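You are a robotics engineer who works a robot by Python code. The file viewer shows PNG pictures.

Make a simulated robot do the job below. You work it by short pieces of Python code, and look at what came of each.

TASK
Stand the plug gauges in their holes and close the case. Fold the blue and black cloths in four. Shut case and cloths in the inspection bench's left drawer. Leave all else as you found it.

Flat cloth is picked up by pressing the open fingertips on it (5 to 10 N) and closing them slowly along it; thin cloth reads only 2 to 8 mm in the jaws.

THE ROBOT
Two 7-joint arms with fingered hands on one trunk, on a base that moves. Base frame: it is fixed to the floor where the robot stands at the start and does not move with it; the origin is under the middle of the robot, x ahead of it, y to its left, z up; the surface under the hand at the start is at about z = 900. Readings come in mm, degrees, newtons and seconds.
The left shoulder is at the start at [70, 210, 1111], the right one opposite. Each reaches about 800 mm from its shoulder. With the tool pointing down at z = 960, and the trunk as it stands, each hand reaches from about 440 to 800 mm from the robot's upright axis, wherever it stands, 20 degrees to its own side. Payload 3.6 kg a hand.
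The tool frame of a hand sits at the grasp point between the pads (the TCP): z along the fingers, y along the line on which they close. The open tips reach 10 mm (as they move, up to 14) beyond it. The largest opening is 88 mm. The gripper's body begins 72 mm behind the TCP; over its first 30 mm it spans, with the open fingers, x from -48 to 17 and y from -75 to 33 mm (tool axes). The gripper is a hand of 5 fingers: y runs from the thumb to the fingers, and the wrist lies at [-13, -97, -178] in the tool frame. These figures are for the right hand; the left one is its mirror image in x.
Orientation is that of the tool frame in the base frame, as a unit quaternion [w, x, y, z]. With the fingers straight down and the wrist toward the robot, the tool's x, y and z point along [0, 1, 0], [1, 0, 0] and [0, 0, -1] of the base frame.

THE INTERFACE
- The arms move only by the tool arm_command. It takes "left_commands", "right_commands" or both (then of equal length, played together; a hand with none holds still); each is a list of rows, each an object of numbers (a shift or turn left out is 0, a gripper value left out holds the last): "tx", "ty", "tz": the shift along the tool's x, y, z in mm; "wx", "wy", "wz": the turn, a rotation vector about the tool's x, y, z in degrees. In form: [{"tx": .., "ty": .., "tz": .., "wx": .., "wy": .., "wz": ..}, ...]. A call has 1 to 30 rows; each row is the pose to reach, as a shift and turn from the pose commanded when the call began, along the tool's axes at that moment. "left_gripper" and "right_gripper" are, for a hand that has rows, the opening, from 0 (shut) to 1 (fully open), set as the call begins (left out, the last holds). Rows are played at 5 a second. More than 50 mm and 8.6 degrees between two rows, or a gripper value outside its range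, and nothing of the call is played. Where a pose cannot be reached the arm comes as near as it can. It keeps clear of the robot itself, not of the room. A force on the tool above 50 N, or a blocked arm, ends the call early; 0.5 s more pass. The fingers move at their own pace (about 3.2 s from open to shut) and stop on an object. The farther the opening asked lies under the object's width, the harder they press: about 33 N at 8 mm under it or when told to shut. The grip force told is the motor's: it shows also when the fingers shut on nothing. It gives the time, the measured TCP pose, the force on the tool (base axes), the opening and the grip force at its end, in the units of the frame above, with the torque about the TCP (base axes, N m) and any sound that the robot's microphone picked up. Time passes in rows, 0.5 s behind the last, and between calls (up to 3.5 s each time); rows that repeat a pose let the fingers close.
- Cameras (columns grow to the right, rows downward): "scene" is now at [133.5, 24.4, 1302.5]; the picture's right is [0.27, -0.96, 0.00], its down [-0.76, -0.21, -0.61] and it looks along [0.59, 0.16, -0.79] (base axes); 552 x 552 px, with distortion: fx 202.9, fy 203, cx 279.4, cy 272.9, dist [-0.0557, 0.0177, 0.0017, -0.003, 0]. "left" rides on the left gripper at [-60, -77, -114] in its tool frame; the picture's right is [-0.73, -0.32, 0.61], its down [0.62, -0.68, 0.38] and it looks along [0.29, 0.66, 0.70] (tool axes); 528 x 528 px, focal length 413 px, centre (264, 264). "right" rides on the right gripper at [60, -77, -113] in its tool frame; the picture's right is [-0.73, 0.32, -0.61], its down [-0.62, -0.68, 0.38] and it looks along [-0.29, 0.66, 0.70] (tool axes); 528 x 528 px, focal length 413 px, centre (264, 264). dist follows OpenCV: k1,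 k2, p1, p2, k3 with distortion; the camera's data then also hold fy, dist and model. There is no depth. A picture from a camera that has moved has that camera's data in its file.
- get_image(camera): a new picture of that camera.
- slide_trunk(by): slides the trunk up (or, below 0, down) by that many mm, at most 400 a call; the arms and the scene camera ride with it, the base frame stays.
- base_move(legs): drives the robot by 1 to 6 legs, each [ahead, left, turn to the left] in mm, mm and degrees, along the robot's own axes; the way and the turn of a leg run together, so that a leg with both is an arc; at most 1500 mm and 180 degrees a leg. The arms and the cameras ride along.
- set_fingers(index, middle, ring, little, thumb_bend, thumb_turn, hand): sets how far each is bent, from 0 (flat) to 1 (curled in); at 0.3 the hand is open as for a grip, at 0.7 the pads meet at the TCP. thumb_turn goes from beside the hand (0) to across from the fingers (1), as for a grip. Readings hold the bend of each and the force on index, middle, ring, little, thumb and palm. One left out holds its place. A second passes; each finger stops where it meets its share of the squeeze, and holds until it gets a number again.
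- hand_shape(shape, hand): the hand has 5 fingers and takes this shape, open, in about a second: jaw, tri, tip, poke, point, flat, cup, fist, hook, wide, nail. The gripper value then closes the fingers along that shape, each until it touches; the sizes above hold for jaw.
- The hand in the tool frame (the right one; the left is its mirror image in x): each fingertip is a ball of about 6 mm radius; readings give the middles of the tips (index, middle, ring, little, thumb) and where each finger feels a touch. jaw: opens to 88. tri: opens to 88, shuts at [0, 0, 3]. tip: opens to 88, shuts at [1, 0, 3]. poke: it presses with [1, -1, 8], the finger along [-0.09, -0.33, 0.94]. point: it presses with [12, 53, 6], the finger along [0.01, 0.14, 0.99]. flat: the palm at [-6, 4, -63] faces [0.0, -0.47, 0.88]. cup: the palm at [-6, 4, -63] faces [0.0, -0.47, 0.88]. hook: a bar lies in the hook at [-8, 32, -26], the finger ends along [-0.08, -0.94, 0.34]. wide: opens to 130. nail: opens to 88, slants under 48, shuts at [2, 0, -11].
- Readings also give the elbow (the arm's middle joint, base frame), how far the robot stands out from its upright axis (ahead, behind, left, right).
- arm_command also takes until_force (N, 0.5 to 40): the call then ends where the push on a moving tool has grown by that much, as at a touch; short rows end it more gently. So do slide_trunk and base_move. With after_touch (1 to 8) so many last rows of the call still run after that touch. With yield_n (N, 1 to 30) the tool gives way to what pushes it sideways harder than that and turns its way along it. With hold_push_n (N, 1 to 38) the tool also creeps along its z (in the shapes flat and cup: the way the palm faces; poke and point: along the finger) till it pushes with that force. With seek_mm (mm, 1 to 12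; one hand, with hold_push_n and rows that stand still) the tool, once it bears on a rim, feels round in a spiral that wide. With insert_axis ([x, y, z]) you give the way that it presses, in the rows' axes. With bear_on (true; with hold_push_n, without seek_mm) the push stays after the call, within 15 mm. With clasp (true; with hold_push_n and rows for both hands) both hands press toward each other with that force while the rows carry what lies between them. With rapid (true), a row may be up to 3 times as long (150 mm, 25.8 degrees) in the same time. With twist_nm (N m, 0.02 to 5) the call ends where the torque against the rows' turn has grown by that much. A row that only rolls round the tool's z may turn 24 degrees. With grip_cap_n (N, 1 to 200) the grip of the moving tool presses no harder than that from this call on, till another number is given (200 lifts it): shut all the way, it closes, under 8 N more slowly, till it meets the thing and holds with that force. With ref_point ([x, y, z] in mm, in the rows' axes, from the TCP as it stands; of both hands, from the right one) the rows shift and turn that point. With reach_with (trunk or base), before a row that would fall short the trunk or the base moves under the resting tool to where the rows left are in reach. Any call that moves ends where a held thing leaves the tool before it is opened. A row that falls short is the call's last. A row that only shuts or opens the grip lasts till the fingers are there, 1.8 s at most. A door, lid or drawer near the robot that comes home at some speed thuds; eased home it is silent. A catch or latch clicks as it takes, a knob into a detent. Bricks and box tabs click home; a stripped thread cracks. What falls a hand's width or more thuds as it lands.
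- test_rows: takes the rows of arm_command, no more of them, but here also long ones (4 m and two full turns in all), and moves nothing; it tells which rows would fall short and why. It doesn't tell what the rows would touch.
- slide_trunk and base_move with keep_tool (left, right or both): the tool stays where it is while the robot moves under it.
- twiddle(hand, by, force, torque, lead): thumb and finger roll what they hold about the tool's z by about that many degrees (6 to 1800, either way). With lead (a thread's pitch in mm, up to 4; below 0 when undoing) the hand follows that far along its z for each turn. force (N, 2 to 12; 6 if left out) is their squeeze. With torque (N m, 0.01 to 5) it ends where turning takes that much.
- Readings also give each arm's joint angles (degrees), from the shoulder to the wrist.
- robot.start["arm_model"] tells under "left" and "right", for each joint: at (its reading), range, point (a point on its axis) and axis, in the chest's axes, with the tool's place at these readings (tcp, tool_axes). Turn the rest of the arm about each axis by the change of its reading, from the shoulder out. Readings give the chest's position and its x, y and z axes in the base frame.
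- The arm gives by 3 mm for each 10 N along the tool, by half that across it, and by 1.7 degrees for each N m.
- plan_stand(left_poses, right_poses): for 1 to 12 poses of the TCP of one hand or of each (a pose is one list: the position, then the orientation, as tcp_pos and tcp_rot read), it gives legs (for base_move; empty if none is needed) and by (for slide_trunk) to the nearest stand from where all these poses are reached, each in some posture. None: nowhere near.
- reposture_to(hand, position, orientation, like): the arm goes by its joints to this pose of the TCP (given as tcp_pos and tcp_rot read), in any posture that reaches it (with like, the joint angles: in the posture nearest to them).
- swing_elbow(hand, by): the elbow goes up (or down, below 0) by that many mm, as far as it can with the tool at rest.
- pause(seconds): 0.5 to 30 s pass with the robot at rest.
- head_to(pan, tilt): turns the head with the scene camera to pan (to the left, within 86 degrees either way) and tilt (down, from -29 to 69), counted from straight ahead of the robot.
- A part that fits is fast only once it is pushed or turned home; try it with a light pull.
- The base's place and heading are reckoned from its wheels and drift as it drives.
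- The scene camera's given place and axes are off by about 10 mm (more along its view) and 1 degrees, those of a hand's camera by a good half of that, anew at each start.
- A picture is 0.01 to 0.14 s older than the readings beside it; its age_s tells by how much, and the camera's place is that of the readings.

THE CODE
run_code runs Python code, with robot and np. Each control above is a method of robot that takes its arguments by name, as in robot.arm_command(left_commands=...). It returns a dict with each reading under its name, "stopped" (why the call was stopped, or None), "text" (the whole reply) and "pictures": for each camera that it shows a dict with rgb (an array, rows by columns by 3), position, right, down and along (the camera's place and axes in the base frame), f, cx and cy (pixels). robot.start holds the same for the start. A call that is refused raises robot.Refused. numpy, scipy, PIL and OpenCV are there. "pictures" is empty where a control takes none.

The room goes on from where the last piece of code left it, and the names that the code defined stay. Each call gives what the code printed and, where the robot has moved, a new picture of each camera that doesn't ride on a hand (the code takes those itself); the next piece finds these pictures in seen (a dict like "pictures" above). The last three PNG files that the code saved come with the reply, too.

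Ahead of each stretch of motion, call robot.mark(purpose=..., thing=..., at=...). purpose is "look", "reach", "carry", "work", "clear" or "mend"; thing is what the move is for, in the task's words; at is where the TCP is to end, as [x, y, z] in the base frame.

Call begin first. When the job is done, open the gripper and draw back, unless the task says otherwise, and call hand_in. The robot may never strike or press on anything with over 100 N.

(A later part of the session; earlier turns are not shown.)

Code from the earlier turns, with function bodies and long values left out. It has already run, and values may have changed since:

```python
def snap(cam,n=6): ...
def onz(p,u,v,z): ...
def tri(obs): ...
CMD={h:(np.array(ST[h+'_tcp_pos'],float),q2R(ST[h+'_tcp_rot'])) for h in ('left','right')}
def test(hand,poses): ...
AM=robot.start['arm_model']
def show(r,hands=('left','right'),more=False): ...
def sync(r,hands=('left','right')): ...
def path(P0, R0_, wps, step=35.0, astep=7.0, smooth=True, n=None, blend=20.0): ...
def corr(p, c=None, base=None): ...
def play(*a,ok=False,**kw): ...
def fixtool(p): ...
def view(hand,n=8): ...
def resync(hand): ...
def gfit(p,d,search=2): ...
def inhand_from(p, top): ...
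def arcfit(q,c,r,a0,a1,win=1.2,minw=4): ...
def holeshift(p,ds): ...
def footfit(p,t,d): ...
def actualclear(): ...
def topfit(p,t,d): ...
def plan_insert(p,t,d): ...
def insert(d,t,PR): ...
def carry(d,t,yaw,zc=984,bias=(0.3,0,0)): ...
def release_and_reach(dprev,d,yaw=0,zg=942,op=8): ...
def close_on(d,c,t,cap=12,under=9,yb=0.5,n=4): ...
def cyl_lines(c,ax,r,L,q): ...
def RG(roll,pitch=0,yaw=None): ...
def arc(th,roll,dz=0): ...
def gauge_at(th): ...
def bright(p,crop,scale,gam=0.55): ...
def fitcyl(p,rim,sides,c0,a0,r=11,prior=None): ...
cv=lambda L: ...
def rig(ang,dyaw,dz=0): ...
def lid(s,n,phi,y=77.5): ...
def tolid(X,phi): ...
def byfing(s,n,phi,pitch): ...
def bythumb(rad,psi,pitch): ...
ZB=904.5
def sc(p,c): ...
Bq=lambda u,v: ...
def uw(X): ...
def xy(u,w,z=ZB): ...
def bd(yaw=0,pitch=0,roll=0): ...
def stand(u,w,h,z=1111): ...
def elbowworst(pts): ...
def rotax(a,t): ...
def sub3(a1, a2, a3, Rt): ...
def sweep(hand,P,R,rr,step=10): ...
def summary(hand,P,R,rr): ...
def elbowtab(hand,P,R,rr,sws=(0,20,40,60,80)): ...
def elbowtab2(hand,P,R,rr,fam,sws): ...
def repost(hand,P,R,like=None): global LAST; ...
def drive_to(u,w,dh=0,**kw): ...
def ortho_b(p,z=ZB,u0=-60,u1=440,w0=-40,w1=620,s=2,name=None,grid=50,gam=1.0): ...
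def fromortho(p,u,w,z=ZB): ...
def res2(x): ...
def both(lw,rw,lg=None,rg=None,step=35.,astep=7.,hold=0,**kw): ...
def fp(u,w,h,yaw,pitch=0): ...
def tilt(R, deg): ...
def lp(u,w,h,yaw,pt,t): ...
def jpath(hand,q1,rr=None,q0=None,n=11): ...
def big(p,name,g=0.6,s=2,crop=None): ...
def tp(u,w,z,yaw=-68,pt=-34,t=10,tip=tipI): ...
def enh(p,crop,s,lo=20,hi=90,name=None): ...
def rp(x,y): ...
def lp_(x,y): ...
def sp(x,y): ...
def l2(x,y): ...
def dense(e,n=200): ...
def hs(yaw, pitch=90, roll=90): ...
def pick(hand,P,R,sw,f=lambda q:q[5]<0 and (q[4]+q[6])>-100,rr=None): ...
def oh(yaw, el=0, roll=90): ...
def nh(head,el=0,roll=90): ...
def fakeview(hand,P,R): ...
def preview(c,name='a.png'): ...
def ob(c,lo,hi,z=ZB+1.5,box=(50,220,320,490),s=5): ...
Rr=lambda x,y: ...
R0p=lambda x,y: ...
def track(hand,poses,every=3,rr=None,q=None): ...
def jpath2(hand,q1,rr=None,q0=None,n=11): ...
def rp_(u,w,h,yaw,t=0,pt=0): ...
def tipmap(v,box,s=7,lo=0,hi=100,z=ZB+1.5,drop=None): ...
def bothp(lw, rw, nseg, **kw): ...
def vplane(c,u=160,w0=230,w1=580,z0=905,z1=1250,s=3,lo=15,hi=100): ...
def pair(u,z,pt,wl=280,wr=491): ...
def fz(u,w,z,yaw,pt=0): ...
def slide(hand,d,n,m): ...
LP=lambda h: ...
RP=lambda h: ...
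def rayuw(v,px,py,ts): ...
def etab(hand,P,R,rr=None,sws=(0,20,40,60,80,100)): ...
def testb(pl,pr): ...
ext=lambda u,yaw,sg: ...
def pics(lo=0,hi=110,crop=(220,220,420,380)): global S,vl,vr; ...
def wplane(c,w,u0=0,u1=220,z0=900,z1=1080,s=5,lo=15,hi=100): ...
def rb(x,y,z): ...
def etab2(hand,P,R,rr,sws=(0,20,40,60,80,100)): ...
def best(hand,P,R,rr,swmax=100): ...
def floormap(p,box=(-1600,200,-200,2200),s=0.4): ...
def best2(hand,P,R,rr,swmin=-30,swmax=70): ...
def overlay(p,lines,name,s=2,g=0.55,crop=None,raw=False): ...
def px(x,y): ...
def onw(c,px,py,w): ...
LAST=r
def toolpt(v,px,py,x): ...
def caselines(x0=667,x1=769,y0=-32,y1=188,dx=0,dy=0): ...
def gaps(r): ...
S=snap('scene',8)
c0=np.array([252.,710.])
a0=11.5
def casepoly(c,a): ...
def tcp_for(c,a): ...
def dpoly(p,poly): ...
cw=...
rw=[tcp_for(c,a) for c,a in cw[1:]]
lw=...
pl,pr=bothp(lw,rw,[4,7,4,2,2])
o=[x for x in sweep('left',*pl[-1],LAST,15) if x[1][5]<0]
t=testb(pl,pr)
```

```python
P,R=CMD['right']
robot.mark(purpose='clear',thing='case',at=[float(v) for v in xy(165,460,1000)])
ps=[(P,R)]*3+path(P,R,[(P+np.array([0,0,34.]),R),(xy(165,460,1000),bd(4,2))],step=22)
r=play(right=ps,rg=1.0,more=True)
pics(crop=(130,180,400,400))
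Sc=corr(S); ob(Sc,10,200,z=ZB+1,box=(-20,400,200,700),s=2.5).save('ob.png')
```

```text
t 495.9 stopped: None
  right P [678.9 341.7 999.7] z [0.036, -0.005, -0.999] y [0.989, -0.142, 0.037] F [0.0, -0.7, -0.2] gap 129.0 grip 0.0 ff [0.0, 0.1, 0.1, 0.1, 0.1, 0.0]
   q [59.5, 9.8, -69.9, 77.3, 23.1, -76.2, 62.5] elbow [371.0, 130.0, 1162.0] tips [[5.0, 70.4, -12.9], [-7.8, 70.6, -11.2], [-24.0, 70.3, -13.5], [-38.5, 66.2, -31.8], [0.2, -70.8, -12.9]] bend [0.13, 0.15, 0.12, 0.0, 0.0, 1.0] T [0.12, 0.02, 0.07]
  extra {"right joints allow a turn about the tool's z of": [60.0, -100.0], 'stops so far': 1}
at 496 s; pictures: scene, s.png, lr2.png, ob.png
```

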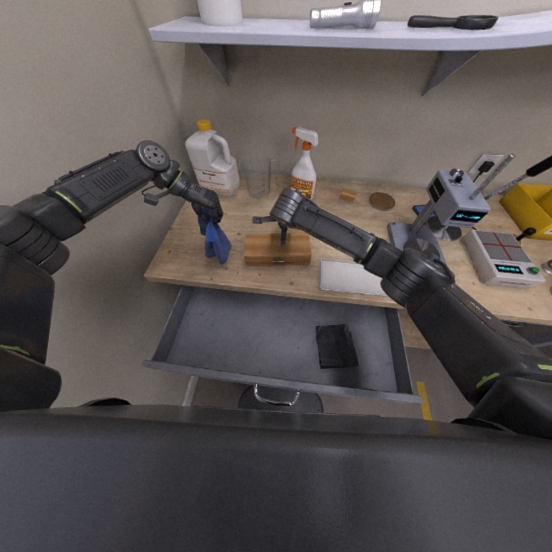

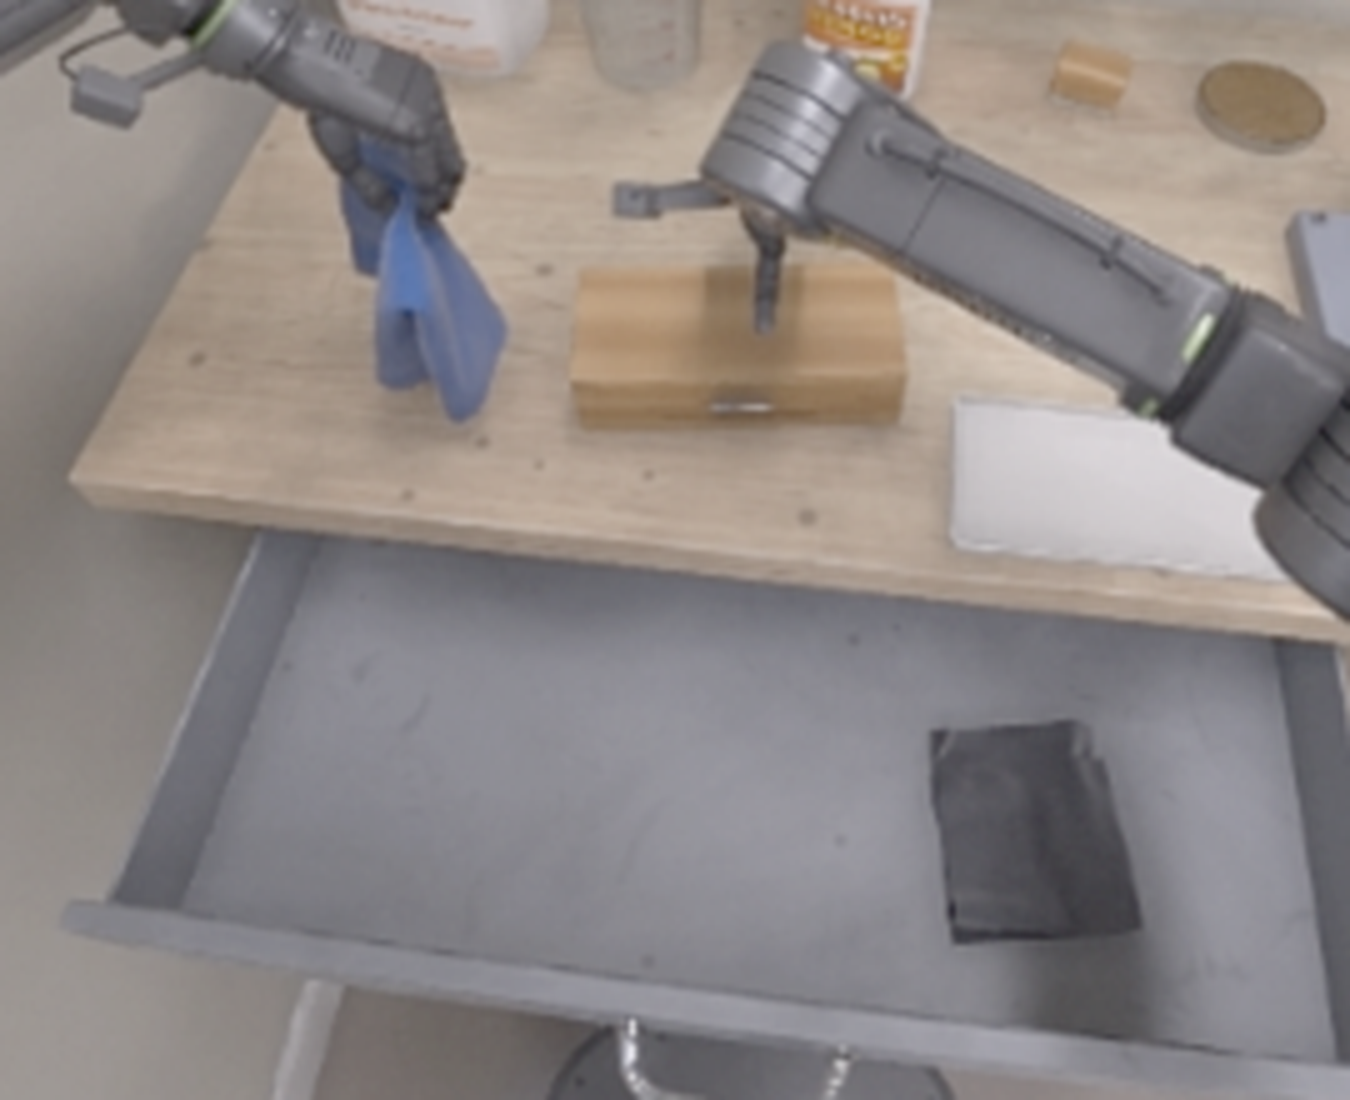

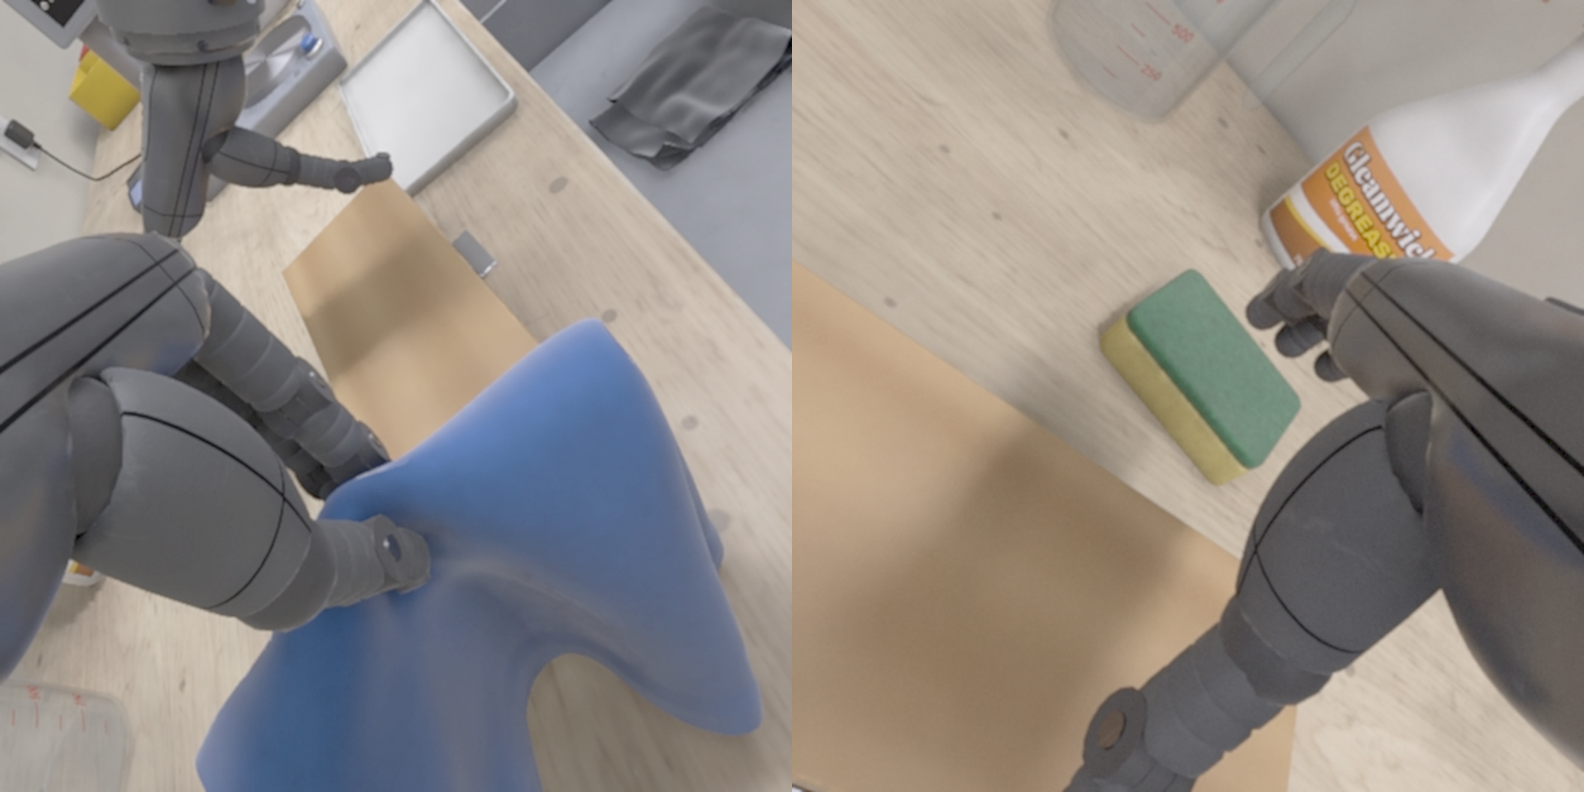

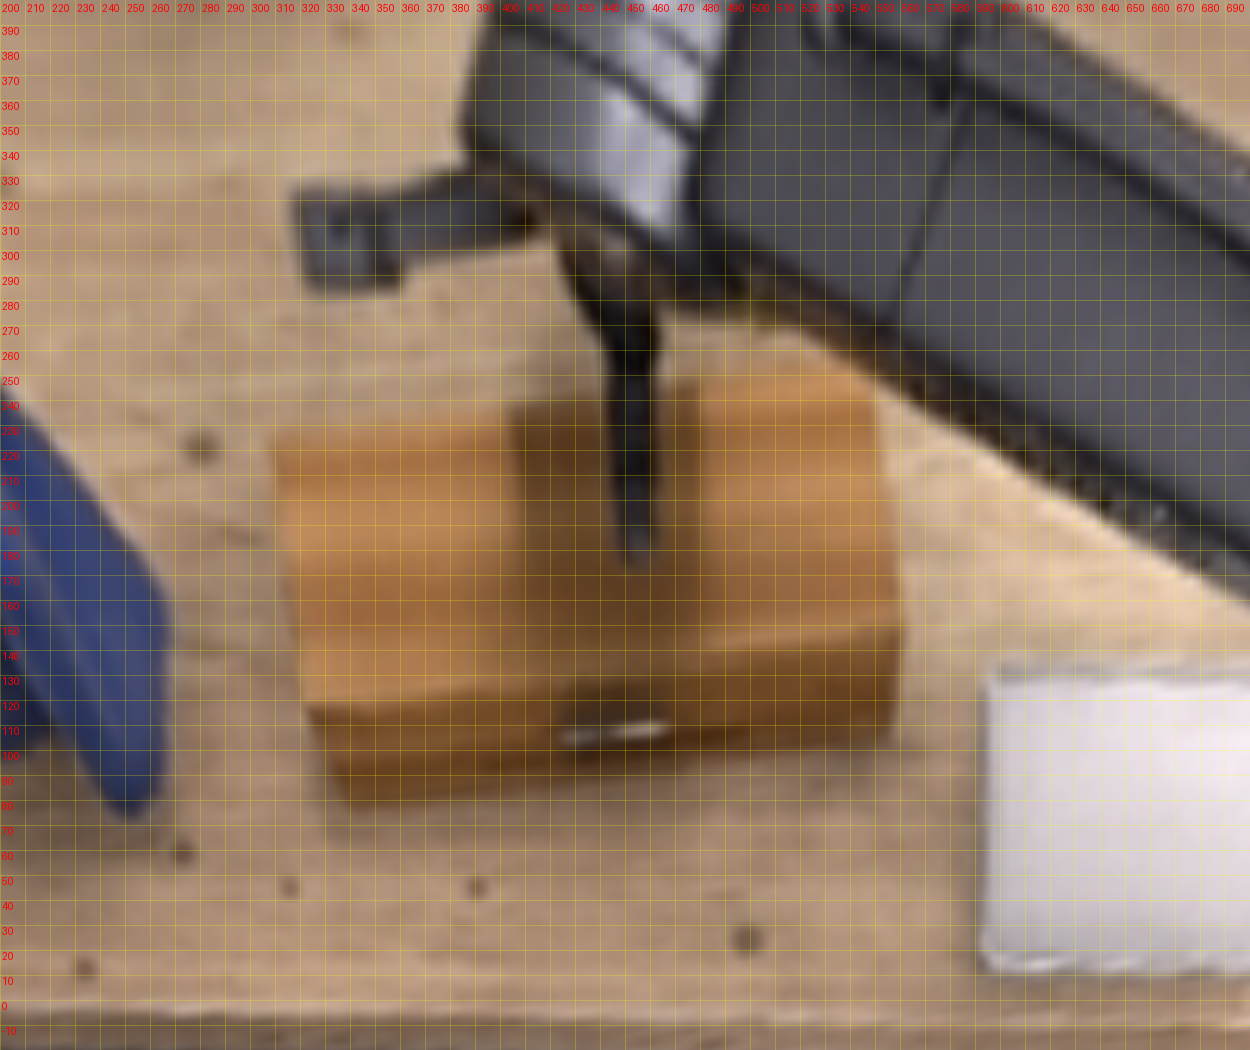

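```python
robot.mark(purpose='carry',thing='blue cloth',at=[float(v) for v in xy(18,298,1060)])
r=drive_to(-542,555)
gaps(r); print(uw(r['left_elbow']),uw(np.array(r['left_tcp_pos'])),uw(np.array(r['right_tcp_pos'])))
pics(crop=(130,160,400,400))
```

```text
t 498.0 stopped: None
  left P [ 568.1  534.8 1060.2] z [-0.012, -0.031, -0.999] y [-0.14, -0.99, 0.033] F [-0.7, 0.4, -0.6] gap 0.0 grip 13.7 ff [0.0, 0.0, 0.0, 0.0, 0.1, 0.1]
  right P [ 575.6  324.  1000.2] z [0.038, -0.004, -0.999] y [0.989, -0.141, 0.038] F [0.4, -1.6, -0.4] gap 129.0 grip 0.0 ff [0.0, 0.1, 0.0, 0.0, 0.0, 0.1]
  extra {'stops so far': 1}
  base [-28.5, 398.7, -8.8] [-27.5, 396.4, 1309.1] [690.0, 270.0, 480.0, 310.0]
left 17.3 18.7
right 141.3 141.6
[-267.5  130.  1262. ] [  15.7  294.  1060.2] [  67.6  498.5 1000.2]
at 501 s; pictures: scene, s.png, lr2.png
```

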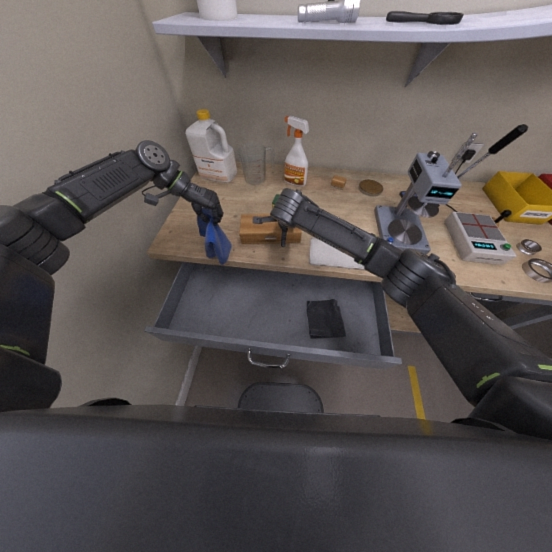

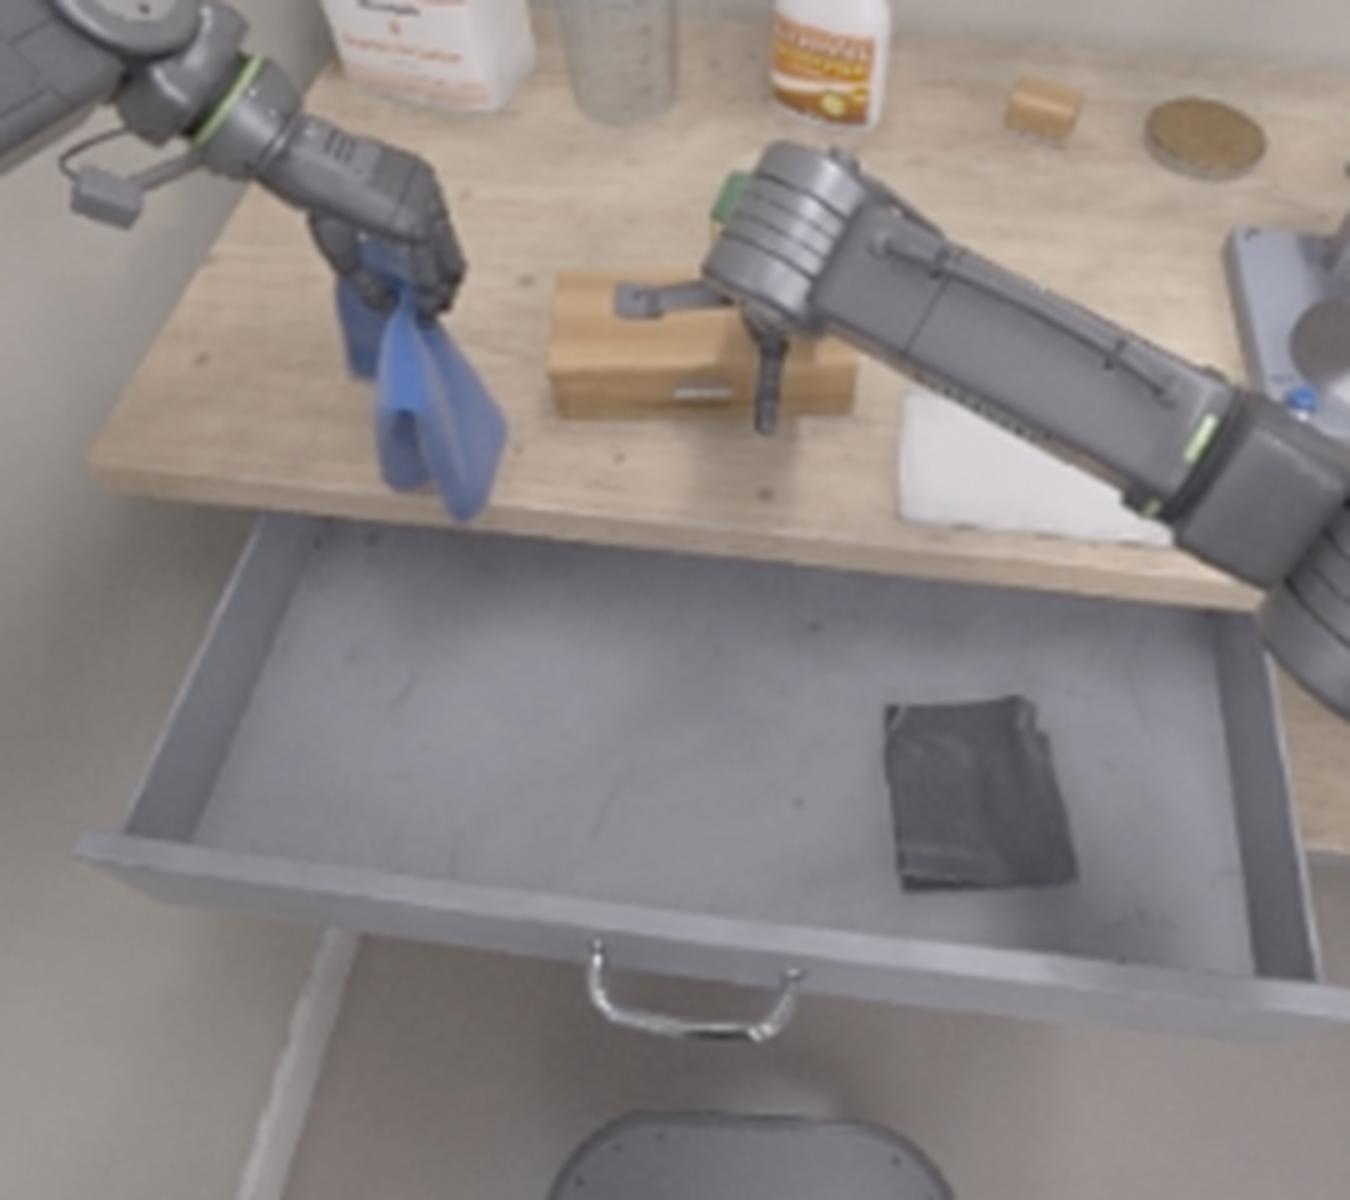

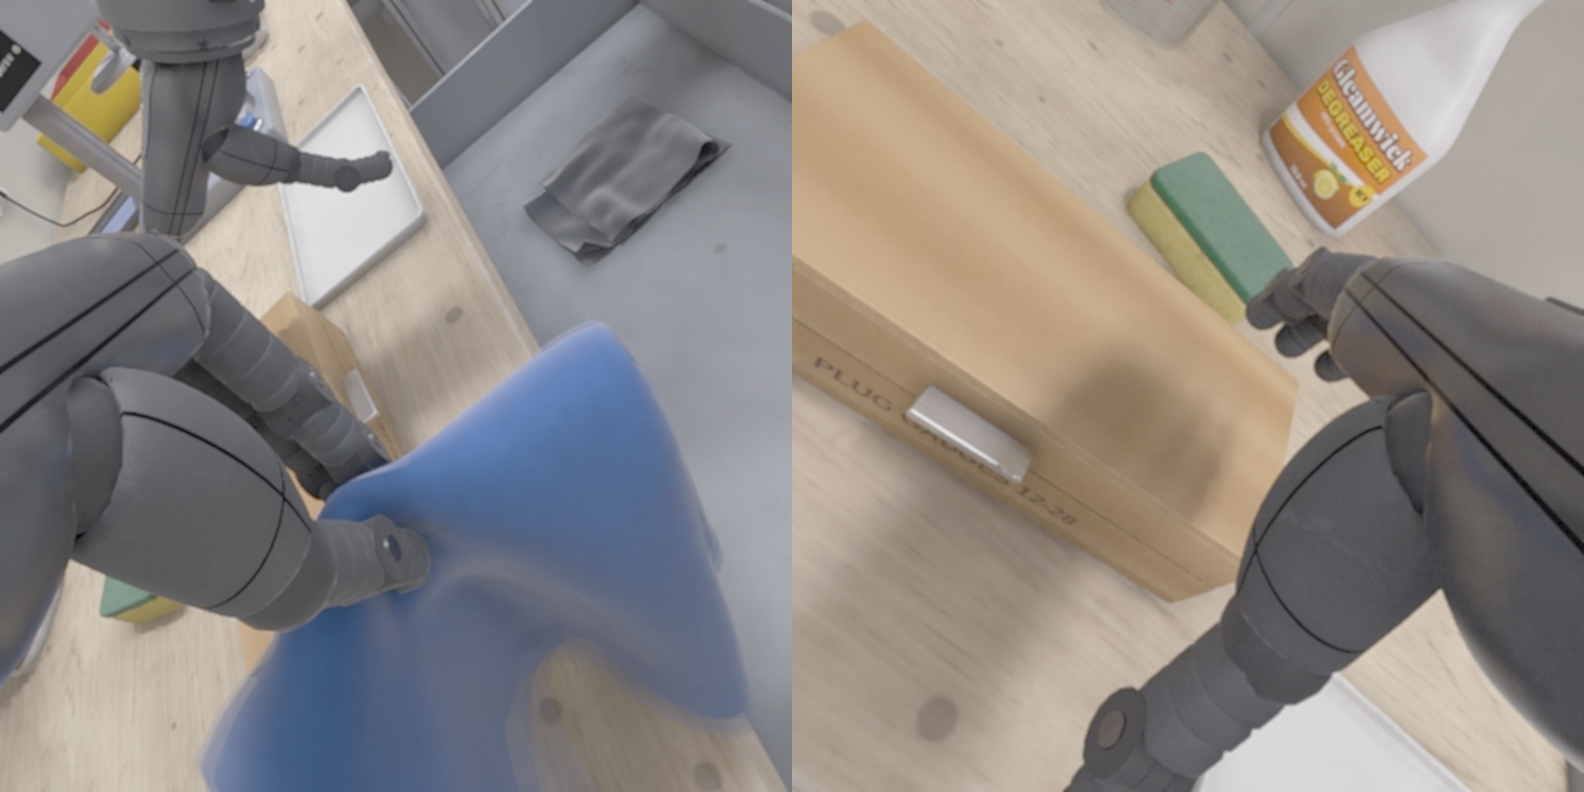

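```python
print(AM['left']['range'])
vl=view('left',4); S=snap('scene',8)
big(S,'s.png',0.55,10,(185,200,245,275))
big(vl,'l.png',0.5,2)
print(LAST['clock'])
```

```text
[[-66.0, 170.0], [-23.0, 147.0], [-147.0, 147.0], [2.0, 144.0], [-164.0, 164.0], [-81.0, 81.0], [-172.0, 172.0]]
498.0
at 501 s; pictures: s.png, l.png
```

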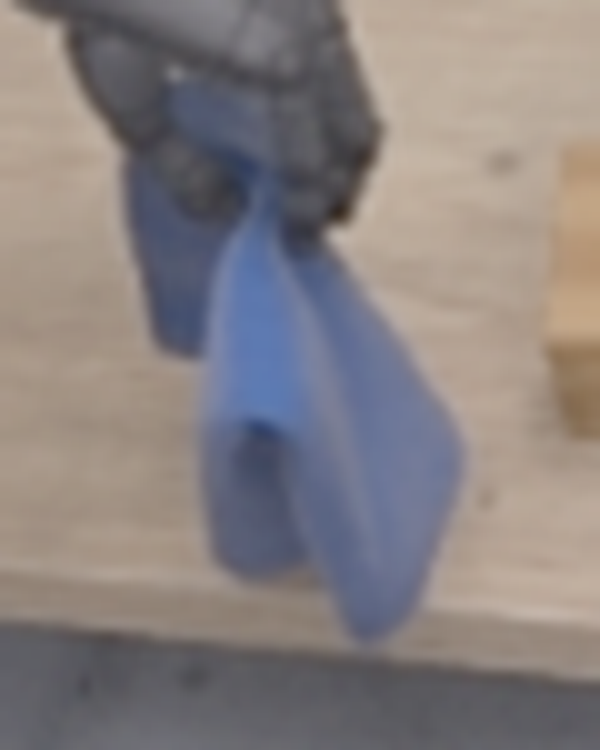

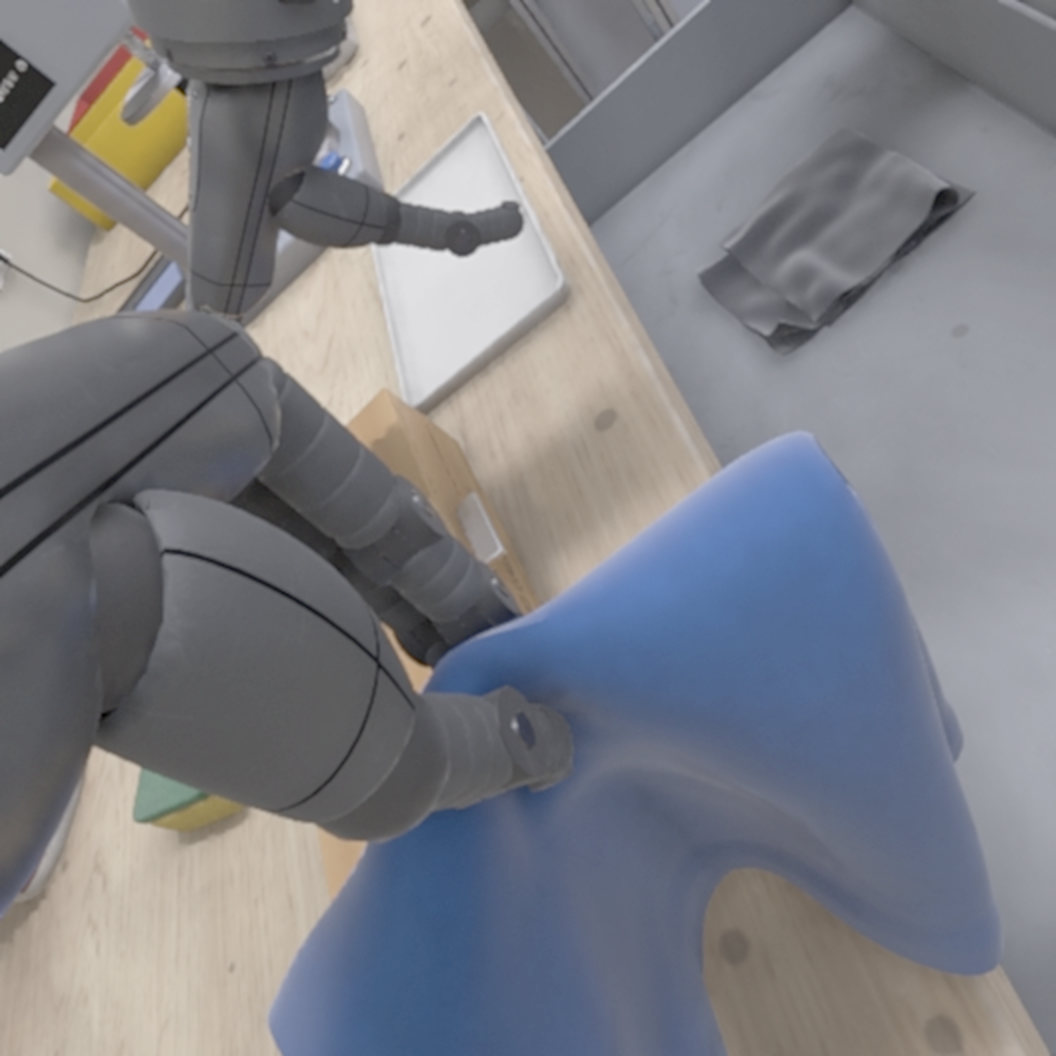

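```python
Sc=corr(S); Lc=corr(vl); T=uw(np.array(LAST['left_tcp_pos']))
for nm,s,l in (('roll front',(210.5,242),(410,220)),('top front corner',(208.5,256.5),(492,478)),('bottom front corner',(221.5,263.5),(480,372)),('roll back',(203,210),(140,505))):
    X,e=tri([(Sc,*s),(Lc,*l)]); print(nm,np.round(uw(X)-T),np.round(e,1))
for nm,s in (('flare',(231.5,245.5)),('back low',(202,235))):
    for z in (905,920,935,950): print(nm,z,np.round(uw(onz(Sc,*s,z))-T))
```

```text
roll front [-65.   8.  -6.] [0.7 0.7]
top front corner [ -25.  -49. -134.] [0.1 0.1]
bottom front corner [ -45.   -0. -142.] [1.3 1.3]
roll back [ 42. -42.  16.] [2.9 2.9]
flare 905 [  49.   10. -155.]
flare 920 [  37.   16. -140.]
flare 935 [  24.   22. -125.]
flare 950 [  12.   28. -110.]
back low 905 [  89. -117. -155.]
back low 920 [  76. -108. -140.]
back low 935 [  62.  -99. -125.]
back low 950 [  49.  -89. -110.]
at 501 s; pictures: none, as the robot has not moved
```

```python
wA=[(xy(-45,292,1062),bd(-55,5)),(xy(-105,285,1030),bd(-22,8)),(xy(-160,262,955),bd(-8,6)),(xy(-190,240,900),bd(-8,3))]
wB=[(xy(-145,233,884),bd(-8,3)),(xy(-102,230,856),bd(-8,8)),(xy(-68,228,814),bd(-8,14)),(xy(-47,228,772),bd(-8,20))]
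pA=path(*CMD['left'],wA,step=30); 
q=track('left',pA,2); pB=path(*pA[-1],wB,step=20); track('left',pB,2,None,q)
for P,R in wA: 
    o=[x for x in sweep('left',P,R,LAST,15) if x[1][5]<0 and x[0]<=120]
    print([(int(x[0]),int(x[2]),int(uw(x[3])[1])) for x in o])
```

```text
0 [   8.  294. 1060.] [78, 48, -84, 72, 121, -69, -71] err 0.0 m 12 elb [-275.  120. 1265.]
2 [ -18.  293. 1061.] [75, 58, -82, 88, 114, -57, -54] err 0.0 m 24 elb [-318.   86. 1264.]
4 [ -45.  292. 1062.] [72, 67, -81, 103, 103, -46, -33] err 0.0 m 35 elb [-359.   64. 1267.]
6 [ -69.  289. 1049.] [68, 73, -82, 114, 83, -37, -6] err 0.0 m 30 elb [-392.   51. 1269.]
8 [ -94.  286. 1036.] [62, 78, -81, 124, 55, -36, 27] err 0.0 m 20 elb [-418.   44. 1269.]
10 [-124.  277. 1005.] [52, 80, -80, 130, 32, -39, 52] err 0.0 m 14 elb [-436.   42. 1264.]
12 [-157.  263.  959.] [41, 81, -80, 131, 13, -42, 71] err 0.0 m 13 elb [-449.   41. 1255.]
14 [-184.  244.  911.] [33, 81, -80, 126, 4, -37, 77] err 0.0 m 18 elb [-456.   42. 1247.]
15 [-190.  240.  900.] [30, 81, -80, 125, 2, -36, 78] err 0.0 m 19 elb [-458.   42. 1244.]
0 [-181.  239.  897.] [30, 79, -79, 123, 4, -36, 76] err 0.0 m 21 elb [-454.   44. 1239.]
2 [-147.  233.  885.] [32, 74, -77, 115, 11, -34, 69] err 0.0 m 29 elb [-437.   51. 1220.]
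4 [-116.  231.  865.] [30, 69, -74, 107, 6, -30, 71] err 0.0 m 37 elb [-426.   62. 1196.]
6 [-90. 229. 841.] [27, 63, -70, 98, -2, -25, 74] err 0.0 m 46 elb [-418.   77. 1168.]
8 [-67. 228. 812.] [21, 56, -63, 88, -12, -19, 79] err 0.0 m 56 elb [-417.   99. 1133.]
10 [-51. 228. 779.] [13, 45, -48, 76, -28, -10, 82] err 0.0 m 68 elb [-427.  136. 1087.]
11 [-47. 228. 772.] [11, 42, -44, 72, -31, -7, 81] err 0.0 m 65 elb [-429.  148. 1076.]
[(60, 11, 97), (75, 23, 74), (90, 35, 63), (105, 30, 66), (120, 4, 83), (120, 4, 83)]
[(45, 8, 139), (60, 16, 94), (75, 16, 62), (90, 16, 45), (105, 16, 43), (120, 11, 58)]
[(15, 3, 294), (30, 10, 231), (45, 13, 171), (60, 13, 120), (75, 13, 79), (90, 13, 52), (105, 13, 41)]
[(0, 2, 373), (15, 9, 316), (30, 15, 256), (45, 19, 197), (60, 19, 143), (75, 19, 98), (90, 19, 65), (105, 19, 45), (120, 19, 42)]
at 501 s; pictures: none, as the robot has not moved
```

```python
Sc=corr(S)
for px in ((200,349),(193,375),(186,402),(194,348),(187,375),(177,402)):
    print(px,np.round(uw(onz(Sc,*px,0))),np.round(uw(onz(Sc,*px,80))))
wA=[(xy(-48,312,1062),bd(-52,5)),(xy(-105,318,1032),bd(-14,8)),(xy(-160,292,955),bd(0,6)),(xy(-190,255,900),bd(0,3))]
wB=[(xy(-145,243,884),bd(0,3)),(xy(-102,235,856),bd(-1,8)),(xy(-68,229,814),bd(-3,14)),(xy(-48,226,772),bd(-4,20))]
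pA=path(*CMD['left'],wA,step=30,astep=7.5); 
q=track('left',pA,2); pB=path(*pA[-1],wB,step=20); track('left',pB,3,None,q)
print(test('left',pA+pB)[:60])
big(S,'s.png',0.5,4,(100,300,300,420))
```

```text
(200, 349) [-157.  -59.    0.] [-170.  -27.   80.]
(193, 375) [-325.  -53.    0.] [-329.  -22.   80.]
(186, 402) [-480.  -47.    0.] [-476.  -15.   80.]
(194, 348) [-155. -104.    0.] [-169.  -69.   80.]
(187, 375) [-330.  -94.    0.] [-334.  -60.   80.]
(177, 402) [-487. -104.    0.] [-483.  -69.   80.]
0 [   8.  296. 1060.] [78, 48, -84, 72, 120, -69, -71] err 0.0 m 12 elb [-275.  120. 1265.]
2 [ -19.  304. 1061.] [75, 58, -83, 90, 112, -55, -50] err 0.0 m 26 elb [-316.   87. 1264.]
4 [ -45.  311. 1062.] [73, 65, -83, 105, 97, -44, -25] err 0.0 m 37 elb [-352.   67. 1267.]
6 [ -67.  314. 1052.] [70, 70, -84, 117, 73, -39, 7] err 0.0 m 27 elb [-378.   56. 1267.]
8 [ -89.  316. 1040.] [63, 73, -81, 126, 46, -43, 39] err 0.0 m 18 elb [-394.   52. 1259.]
10 [-113.  314. 1021.] [54, 73, -79, 133, 27, -52, 62] err 0.0 m 11 elb [-404.   52. 1246.]
12 [-145.  299.  976.] [44, 74, -80, 134, 13, -56, 76] err 0.0 m 10 elb [-420.   51. 1233.]
14 [-173.  276.  931.] [36, 76, -81, 132, 4, -53, 83] err 0.0 m 12 elb [-437.   49. 1228.]
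16 [-190.  255.  900.] [30, 77, -80, 127, 0, -48, 85] err 0.0 m 17 elb [-449.   47. 1228.]
0 [-181.  253.  897.] [30, 76, -79, 125, 1, -47, 83] err 0.0 m 19 elb [-446.   49. 1224.]
3 [-132.  241.  875.] [31, 70, -75, 114, 5, -41, 78] err 0.0 m 30 elb [-427.   60. 1199.]
6 [-90. 233. 841.] [27, 62, -71, 100, -5, -32, 81] err 0.0 m 44 elb [-416.   79. 1164.]
9 [-59. 228. 796.] [18, 52, -60, 84, -24, -21, 89] err 0.0 m 60 elb [-417.  113. 1114.]
11 [-48. 226. 772.] [12, 43, -48, 74, -38, -13, 92] err 0.0 m 66 elb [-427.  145. 1080.]
every row is in reach
left fingertips at the last pose, as n
at 501 s; pictures: scene, s.png
```

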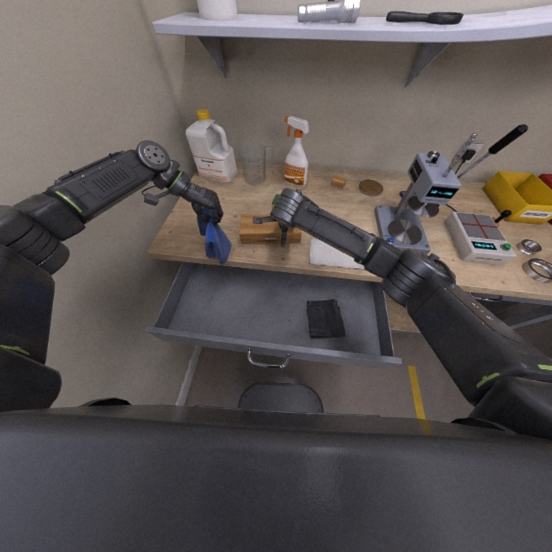

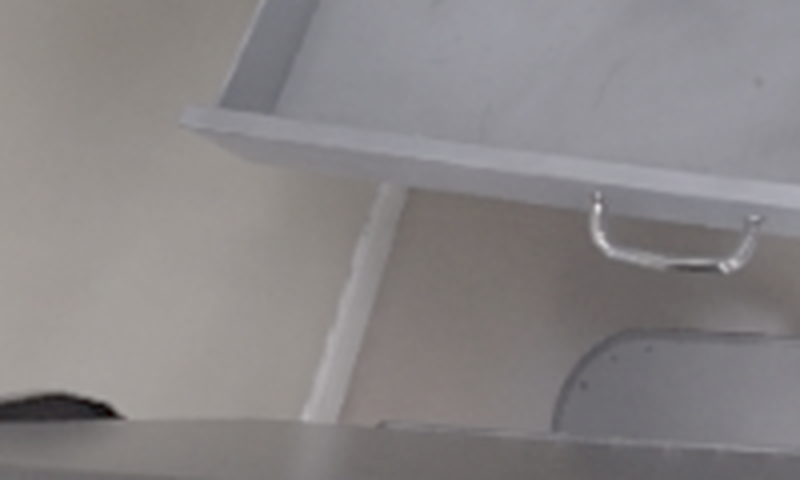

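```python
W0=(xy(-50,315,1058),bd(-42,8))
p0=path(*CMD['left'],[W0],step=30,astep=7.5); q=track('left',p0,3)
o=[x for x in sweep('left',*W0,LAST,5) if x[1][5]<0 and 40<=x[0]<=95]
print([(int(x[0]),int(x[2]),np.round(uw(x[3]))[1:].tolist()) for x in o])
wA=[(xy(-105,308,1030),bd(-14,10)),(xy(-160,280,955),bd(-3,8)),(xy(-190,250,900),bd(-2,4))]
pA=path(*W0,wA,step=30,astep=7.5)
for sw in (55,65):
    q0=[x for x in o if x[0]==sw][0][1]; print('sw',sw); q=track('left',pA,2,None,q0)
```

```text
0 [  10.  296. 1060.] [78, 48, -84, 72, 120, -69, -71] err 0.0 m 12 elb [-274.  120. 1264.]
3 [ -23.  306. 1059.] [72, 61, -81, 96, 106, -48, -40] err 0.0 m 33 elb [-333.   78. 1261.]
6 [ -50.  315. 1058.] [69, 68, -82, 112, 81, -38, -3] err 0.0 m 32 elb [-369.   60. 1264.]
[(40, 2, [152.0, 1089.0]), (45, 6, [137.0, 1103.0]), (50, 10, [123.0, 1117.0]), (55, 14, [110.0, 1133.0]), (60, 18, [98.0, 1149.0]), (65, 22, [88.0, 1167.0]), (70, 26, [79.0, 1185.0]), (75, 30, [72.0, 1204.0]), (80, 31, [66.0, 1223.0]), (85, 31, [62.0, 1242.0]), (90, 31, [60.0, 1262.0]), (95, 31, [59.0, 1282.0])]
sw 55
0 [ -58.  314. 1054.] [26, 55, -27, 116, 66, -60, -5] err 0.0 m 21 elb [-396.   92. 1153.]
2 [ -85.  311. 1040.] [18, 62, -29, 126, 48, -55, 21] err 0.0 m 18 elb [-426.   75. 1168.]
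4 [-113.  304. 1019.] [10, 65, -30, 133, 30, -57, 43] err 0.0 m 11 elb [-451.   69. 1172.]
6 [-145.  288.  976.] [-1, 67, -30, 134, 17, -54, 55] err 0.0 m 10 elb [-477.   65. 1177.]
8 [-173.  267.  932.] [-9, 69, -31, 131, 9, -50, 62] err 0.0 m 13 elb [-496.   62. 1183.]
10 [-190.  250.  900.] [-12, 70, -32, 127, 6, -45, 65] err 0.0 m 17 elb [-502.   60. 1189.]
sw 65
0 [ -58.  314. 1054.] [30, 60, -35, 116, 68, -55, -2] err 0.0 m 26 elb [-394.   80. 1176.]
2 [ -85.  311. 1040.] [23, 65, -35, 126, 48, -52, 25] err 0.0 m 18 elb [-423.   67. 1185.]
4 [-113.  304. 1019.] [14, 67, -35, 133, 29, -55, 46] err 0.0 m 11 elb [-445.   63. 1186.]
6 [-145.  288.  976.] [4, 70, -36, 134, 16, -53, 58] err 0.0 m 10 elb [-469.   59. 1189.]
8 [-173.  267.  932.] [-4, 71, -37, 131, 7, -49, 66] err 0.0 m 13 elb [-486.   57. 1194.]
10 [-190.  250.  900.] [-7, 73, -38, 127, 4, -45, 69] err 0.0 m 17 elb [-493.   55. 1198.]
at 501 s; pictures: none, as the robot has not moved
```

```python
robot.mark(purpose='carry',thing='blue cloth',at=[float(v) for v in xy(-48,226,772)])
r=play(left=p0,more=True); gaps(r); print(uw(r['left_elbow']))
```

```text
t 503.3 stopped: None
  left P [ 499.4  527.8 1057.7] z [0.08, -0.112, -0.99] y [0.58, -0.803, 0.138] F [-0.5, 0.6, 0.2] gap 0.0 grip 14.8 ff [0.0, 0.1, 0.0, 0.0, 0.0, 0.0]
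   q [76.6, 68.7, -90.5, 112.9, 81.0, -34.9, -1.1] elbow [242.0, 845.0, 1278.0] tips [[-2.1, 3.0, 4.3], [8.5, 5.1, 3.9], [23.9, 0.2, 0.4], [36.5, 0.1, -11.2], [3.5, -11.4, 2.9]] bend [0.69, 0.69, 0.71, 0.72, 0.67, 1.0] T [-0.01, 0.03, -0.02]
  extra {"left joints allow a turn about the tool's z of": [120.0, -70.0], 'stops so far': 1}
left 15.5 17.3
right 141.3 141.6
[-368.6   59.7 1278. ]
at 503 s; pictures: scene
```

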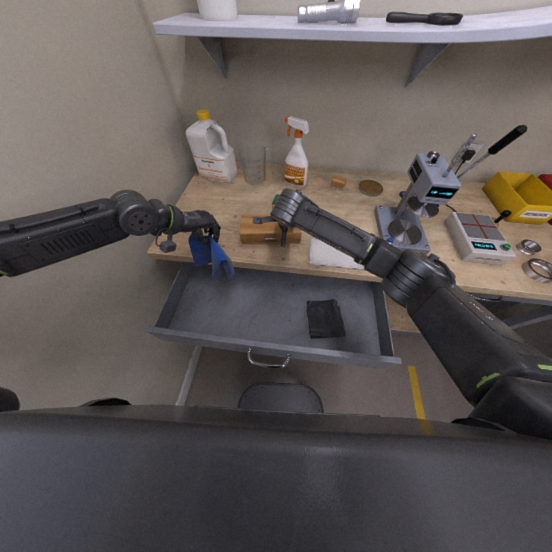

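```python
keep=CMD['left']
r=robot.swing_elbow(hand='left',by=-145); LAST=r; show(r,['left'],True); print(uw(r['left_elbow']))
if np.linalg.norm(np.array(r['left_tcp_pos'])-keep[0])>3: sync(r,['left'])
wA=[(xy(-105,308,1025),bd(-16,8)),(xy(-158,280,950),bd(-4,6)),(xy(-188,250,903),bd(-2,3))]
pA=path(*CMD['left'],wA,step=32,astep=7.5)
if uw(r['left_elbow'])[1]>95:
    r=play(left=pA,more=True); gaps(r); print(uw(r['left_elbow']))
    pics(crop=(130,220,400,400))
```

```text
t 507.1 stopped: None
  left P [ 499.2  528.  1058.1] z [0.081, -0.114, -0.99] y [0.58, -0.802, 0.14] F [-0.5, -0.1, 0.3] gap 0.0 grip 14.1 ff [0.1, 0.1, 0.1, 0.0, 0.0, 0.0]
   q [24.9, 49.3, -21.6, 112.8, 67.7, -66.7, -12.5] elbow [212.1, 800.0, 1133.1] tips [[-2.1, 3.0, 4.3], [8.5, 5.1, 3.9], [23.9, 0.2, 0.4], [36.5, 0.1, -11.2], [3.5, -11.4, 2.9]] bend [0.69, 0.69, 0.71, 0.72, 0.67, 1.0] T [0.06, 0.02, 0.02]
  extra {'stops so far': 1}
[-388.3  110.  1133.1]
t 510.2 stopped: None
  left P [378.4 620.6 902.8] z [0.051, -0.013, -0.999] y [0.968, -0.245, 0.053] F [-0.8, 0.0, 0.2] gap 0.0 grip 14.2 ff [0.1, 0.0, 0.0, 0.0, 0.0, 0.0]
   q [-25.3, 49.1, -7.0, 126.9, 18.0, -51.8, 33.3] elbow [42.0, 829.0, 1114.0] tips [[-1.9, 3.2, 3.1], [8.5, 5.1, 3.9], [23.7, 0.7, 0.9], [36.5, 0.1, -11.2], [4.3, -13.0, 3.0]] bend [0.7, 0.7, 0.71, 0.72, 0.67, 1.0] T [0.01, -0.06, 0.02]
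  extra {"left joints allow a turn about the tool's z of": [250.0, -60.0], 'stops so far': 1}
left 17.3 18.6
right 141.3 141.6
[-560.7  117.6 1114. ]
at 512 s; pictures: scene, s.png, lr2.png
```

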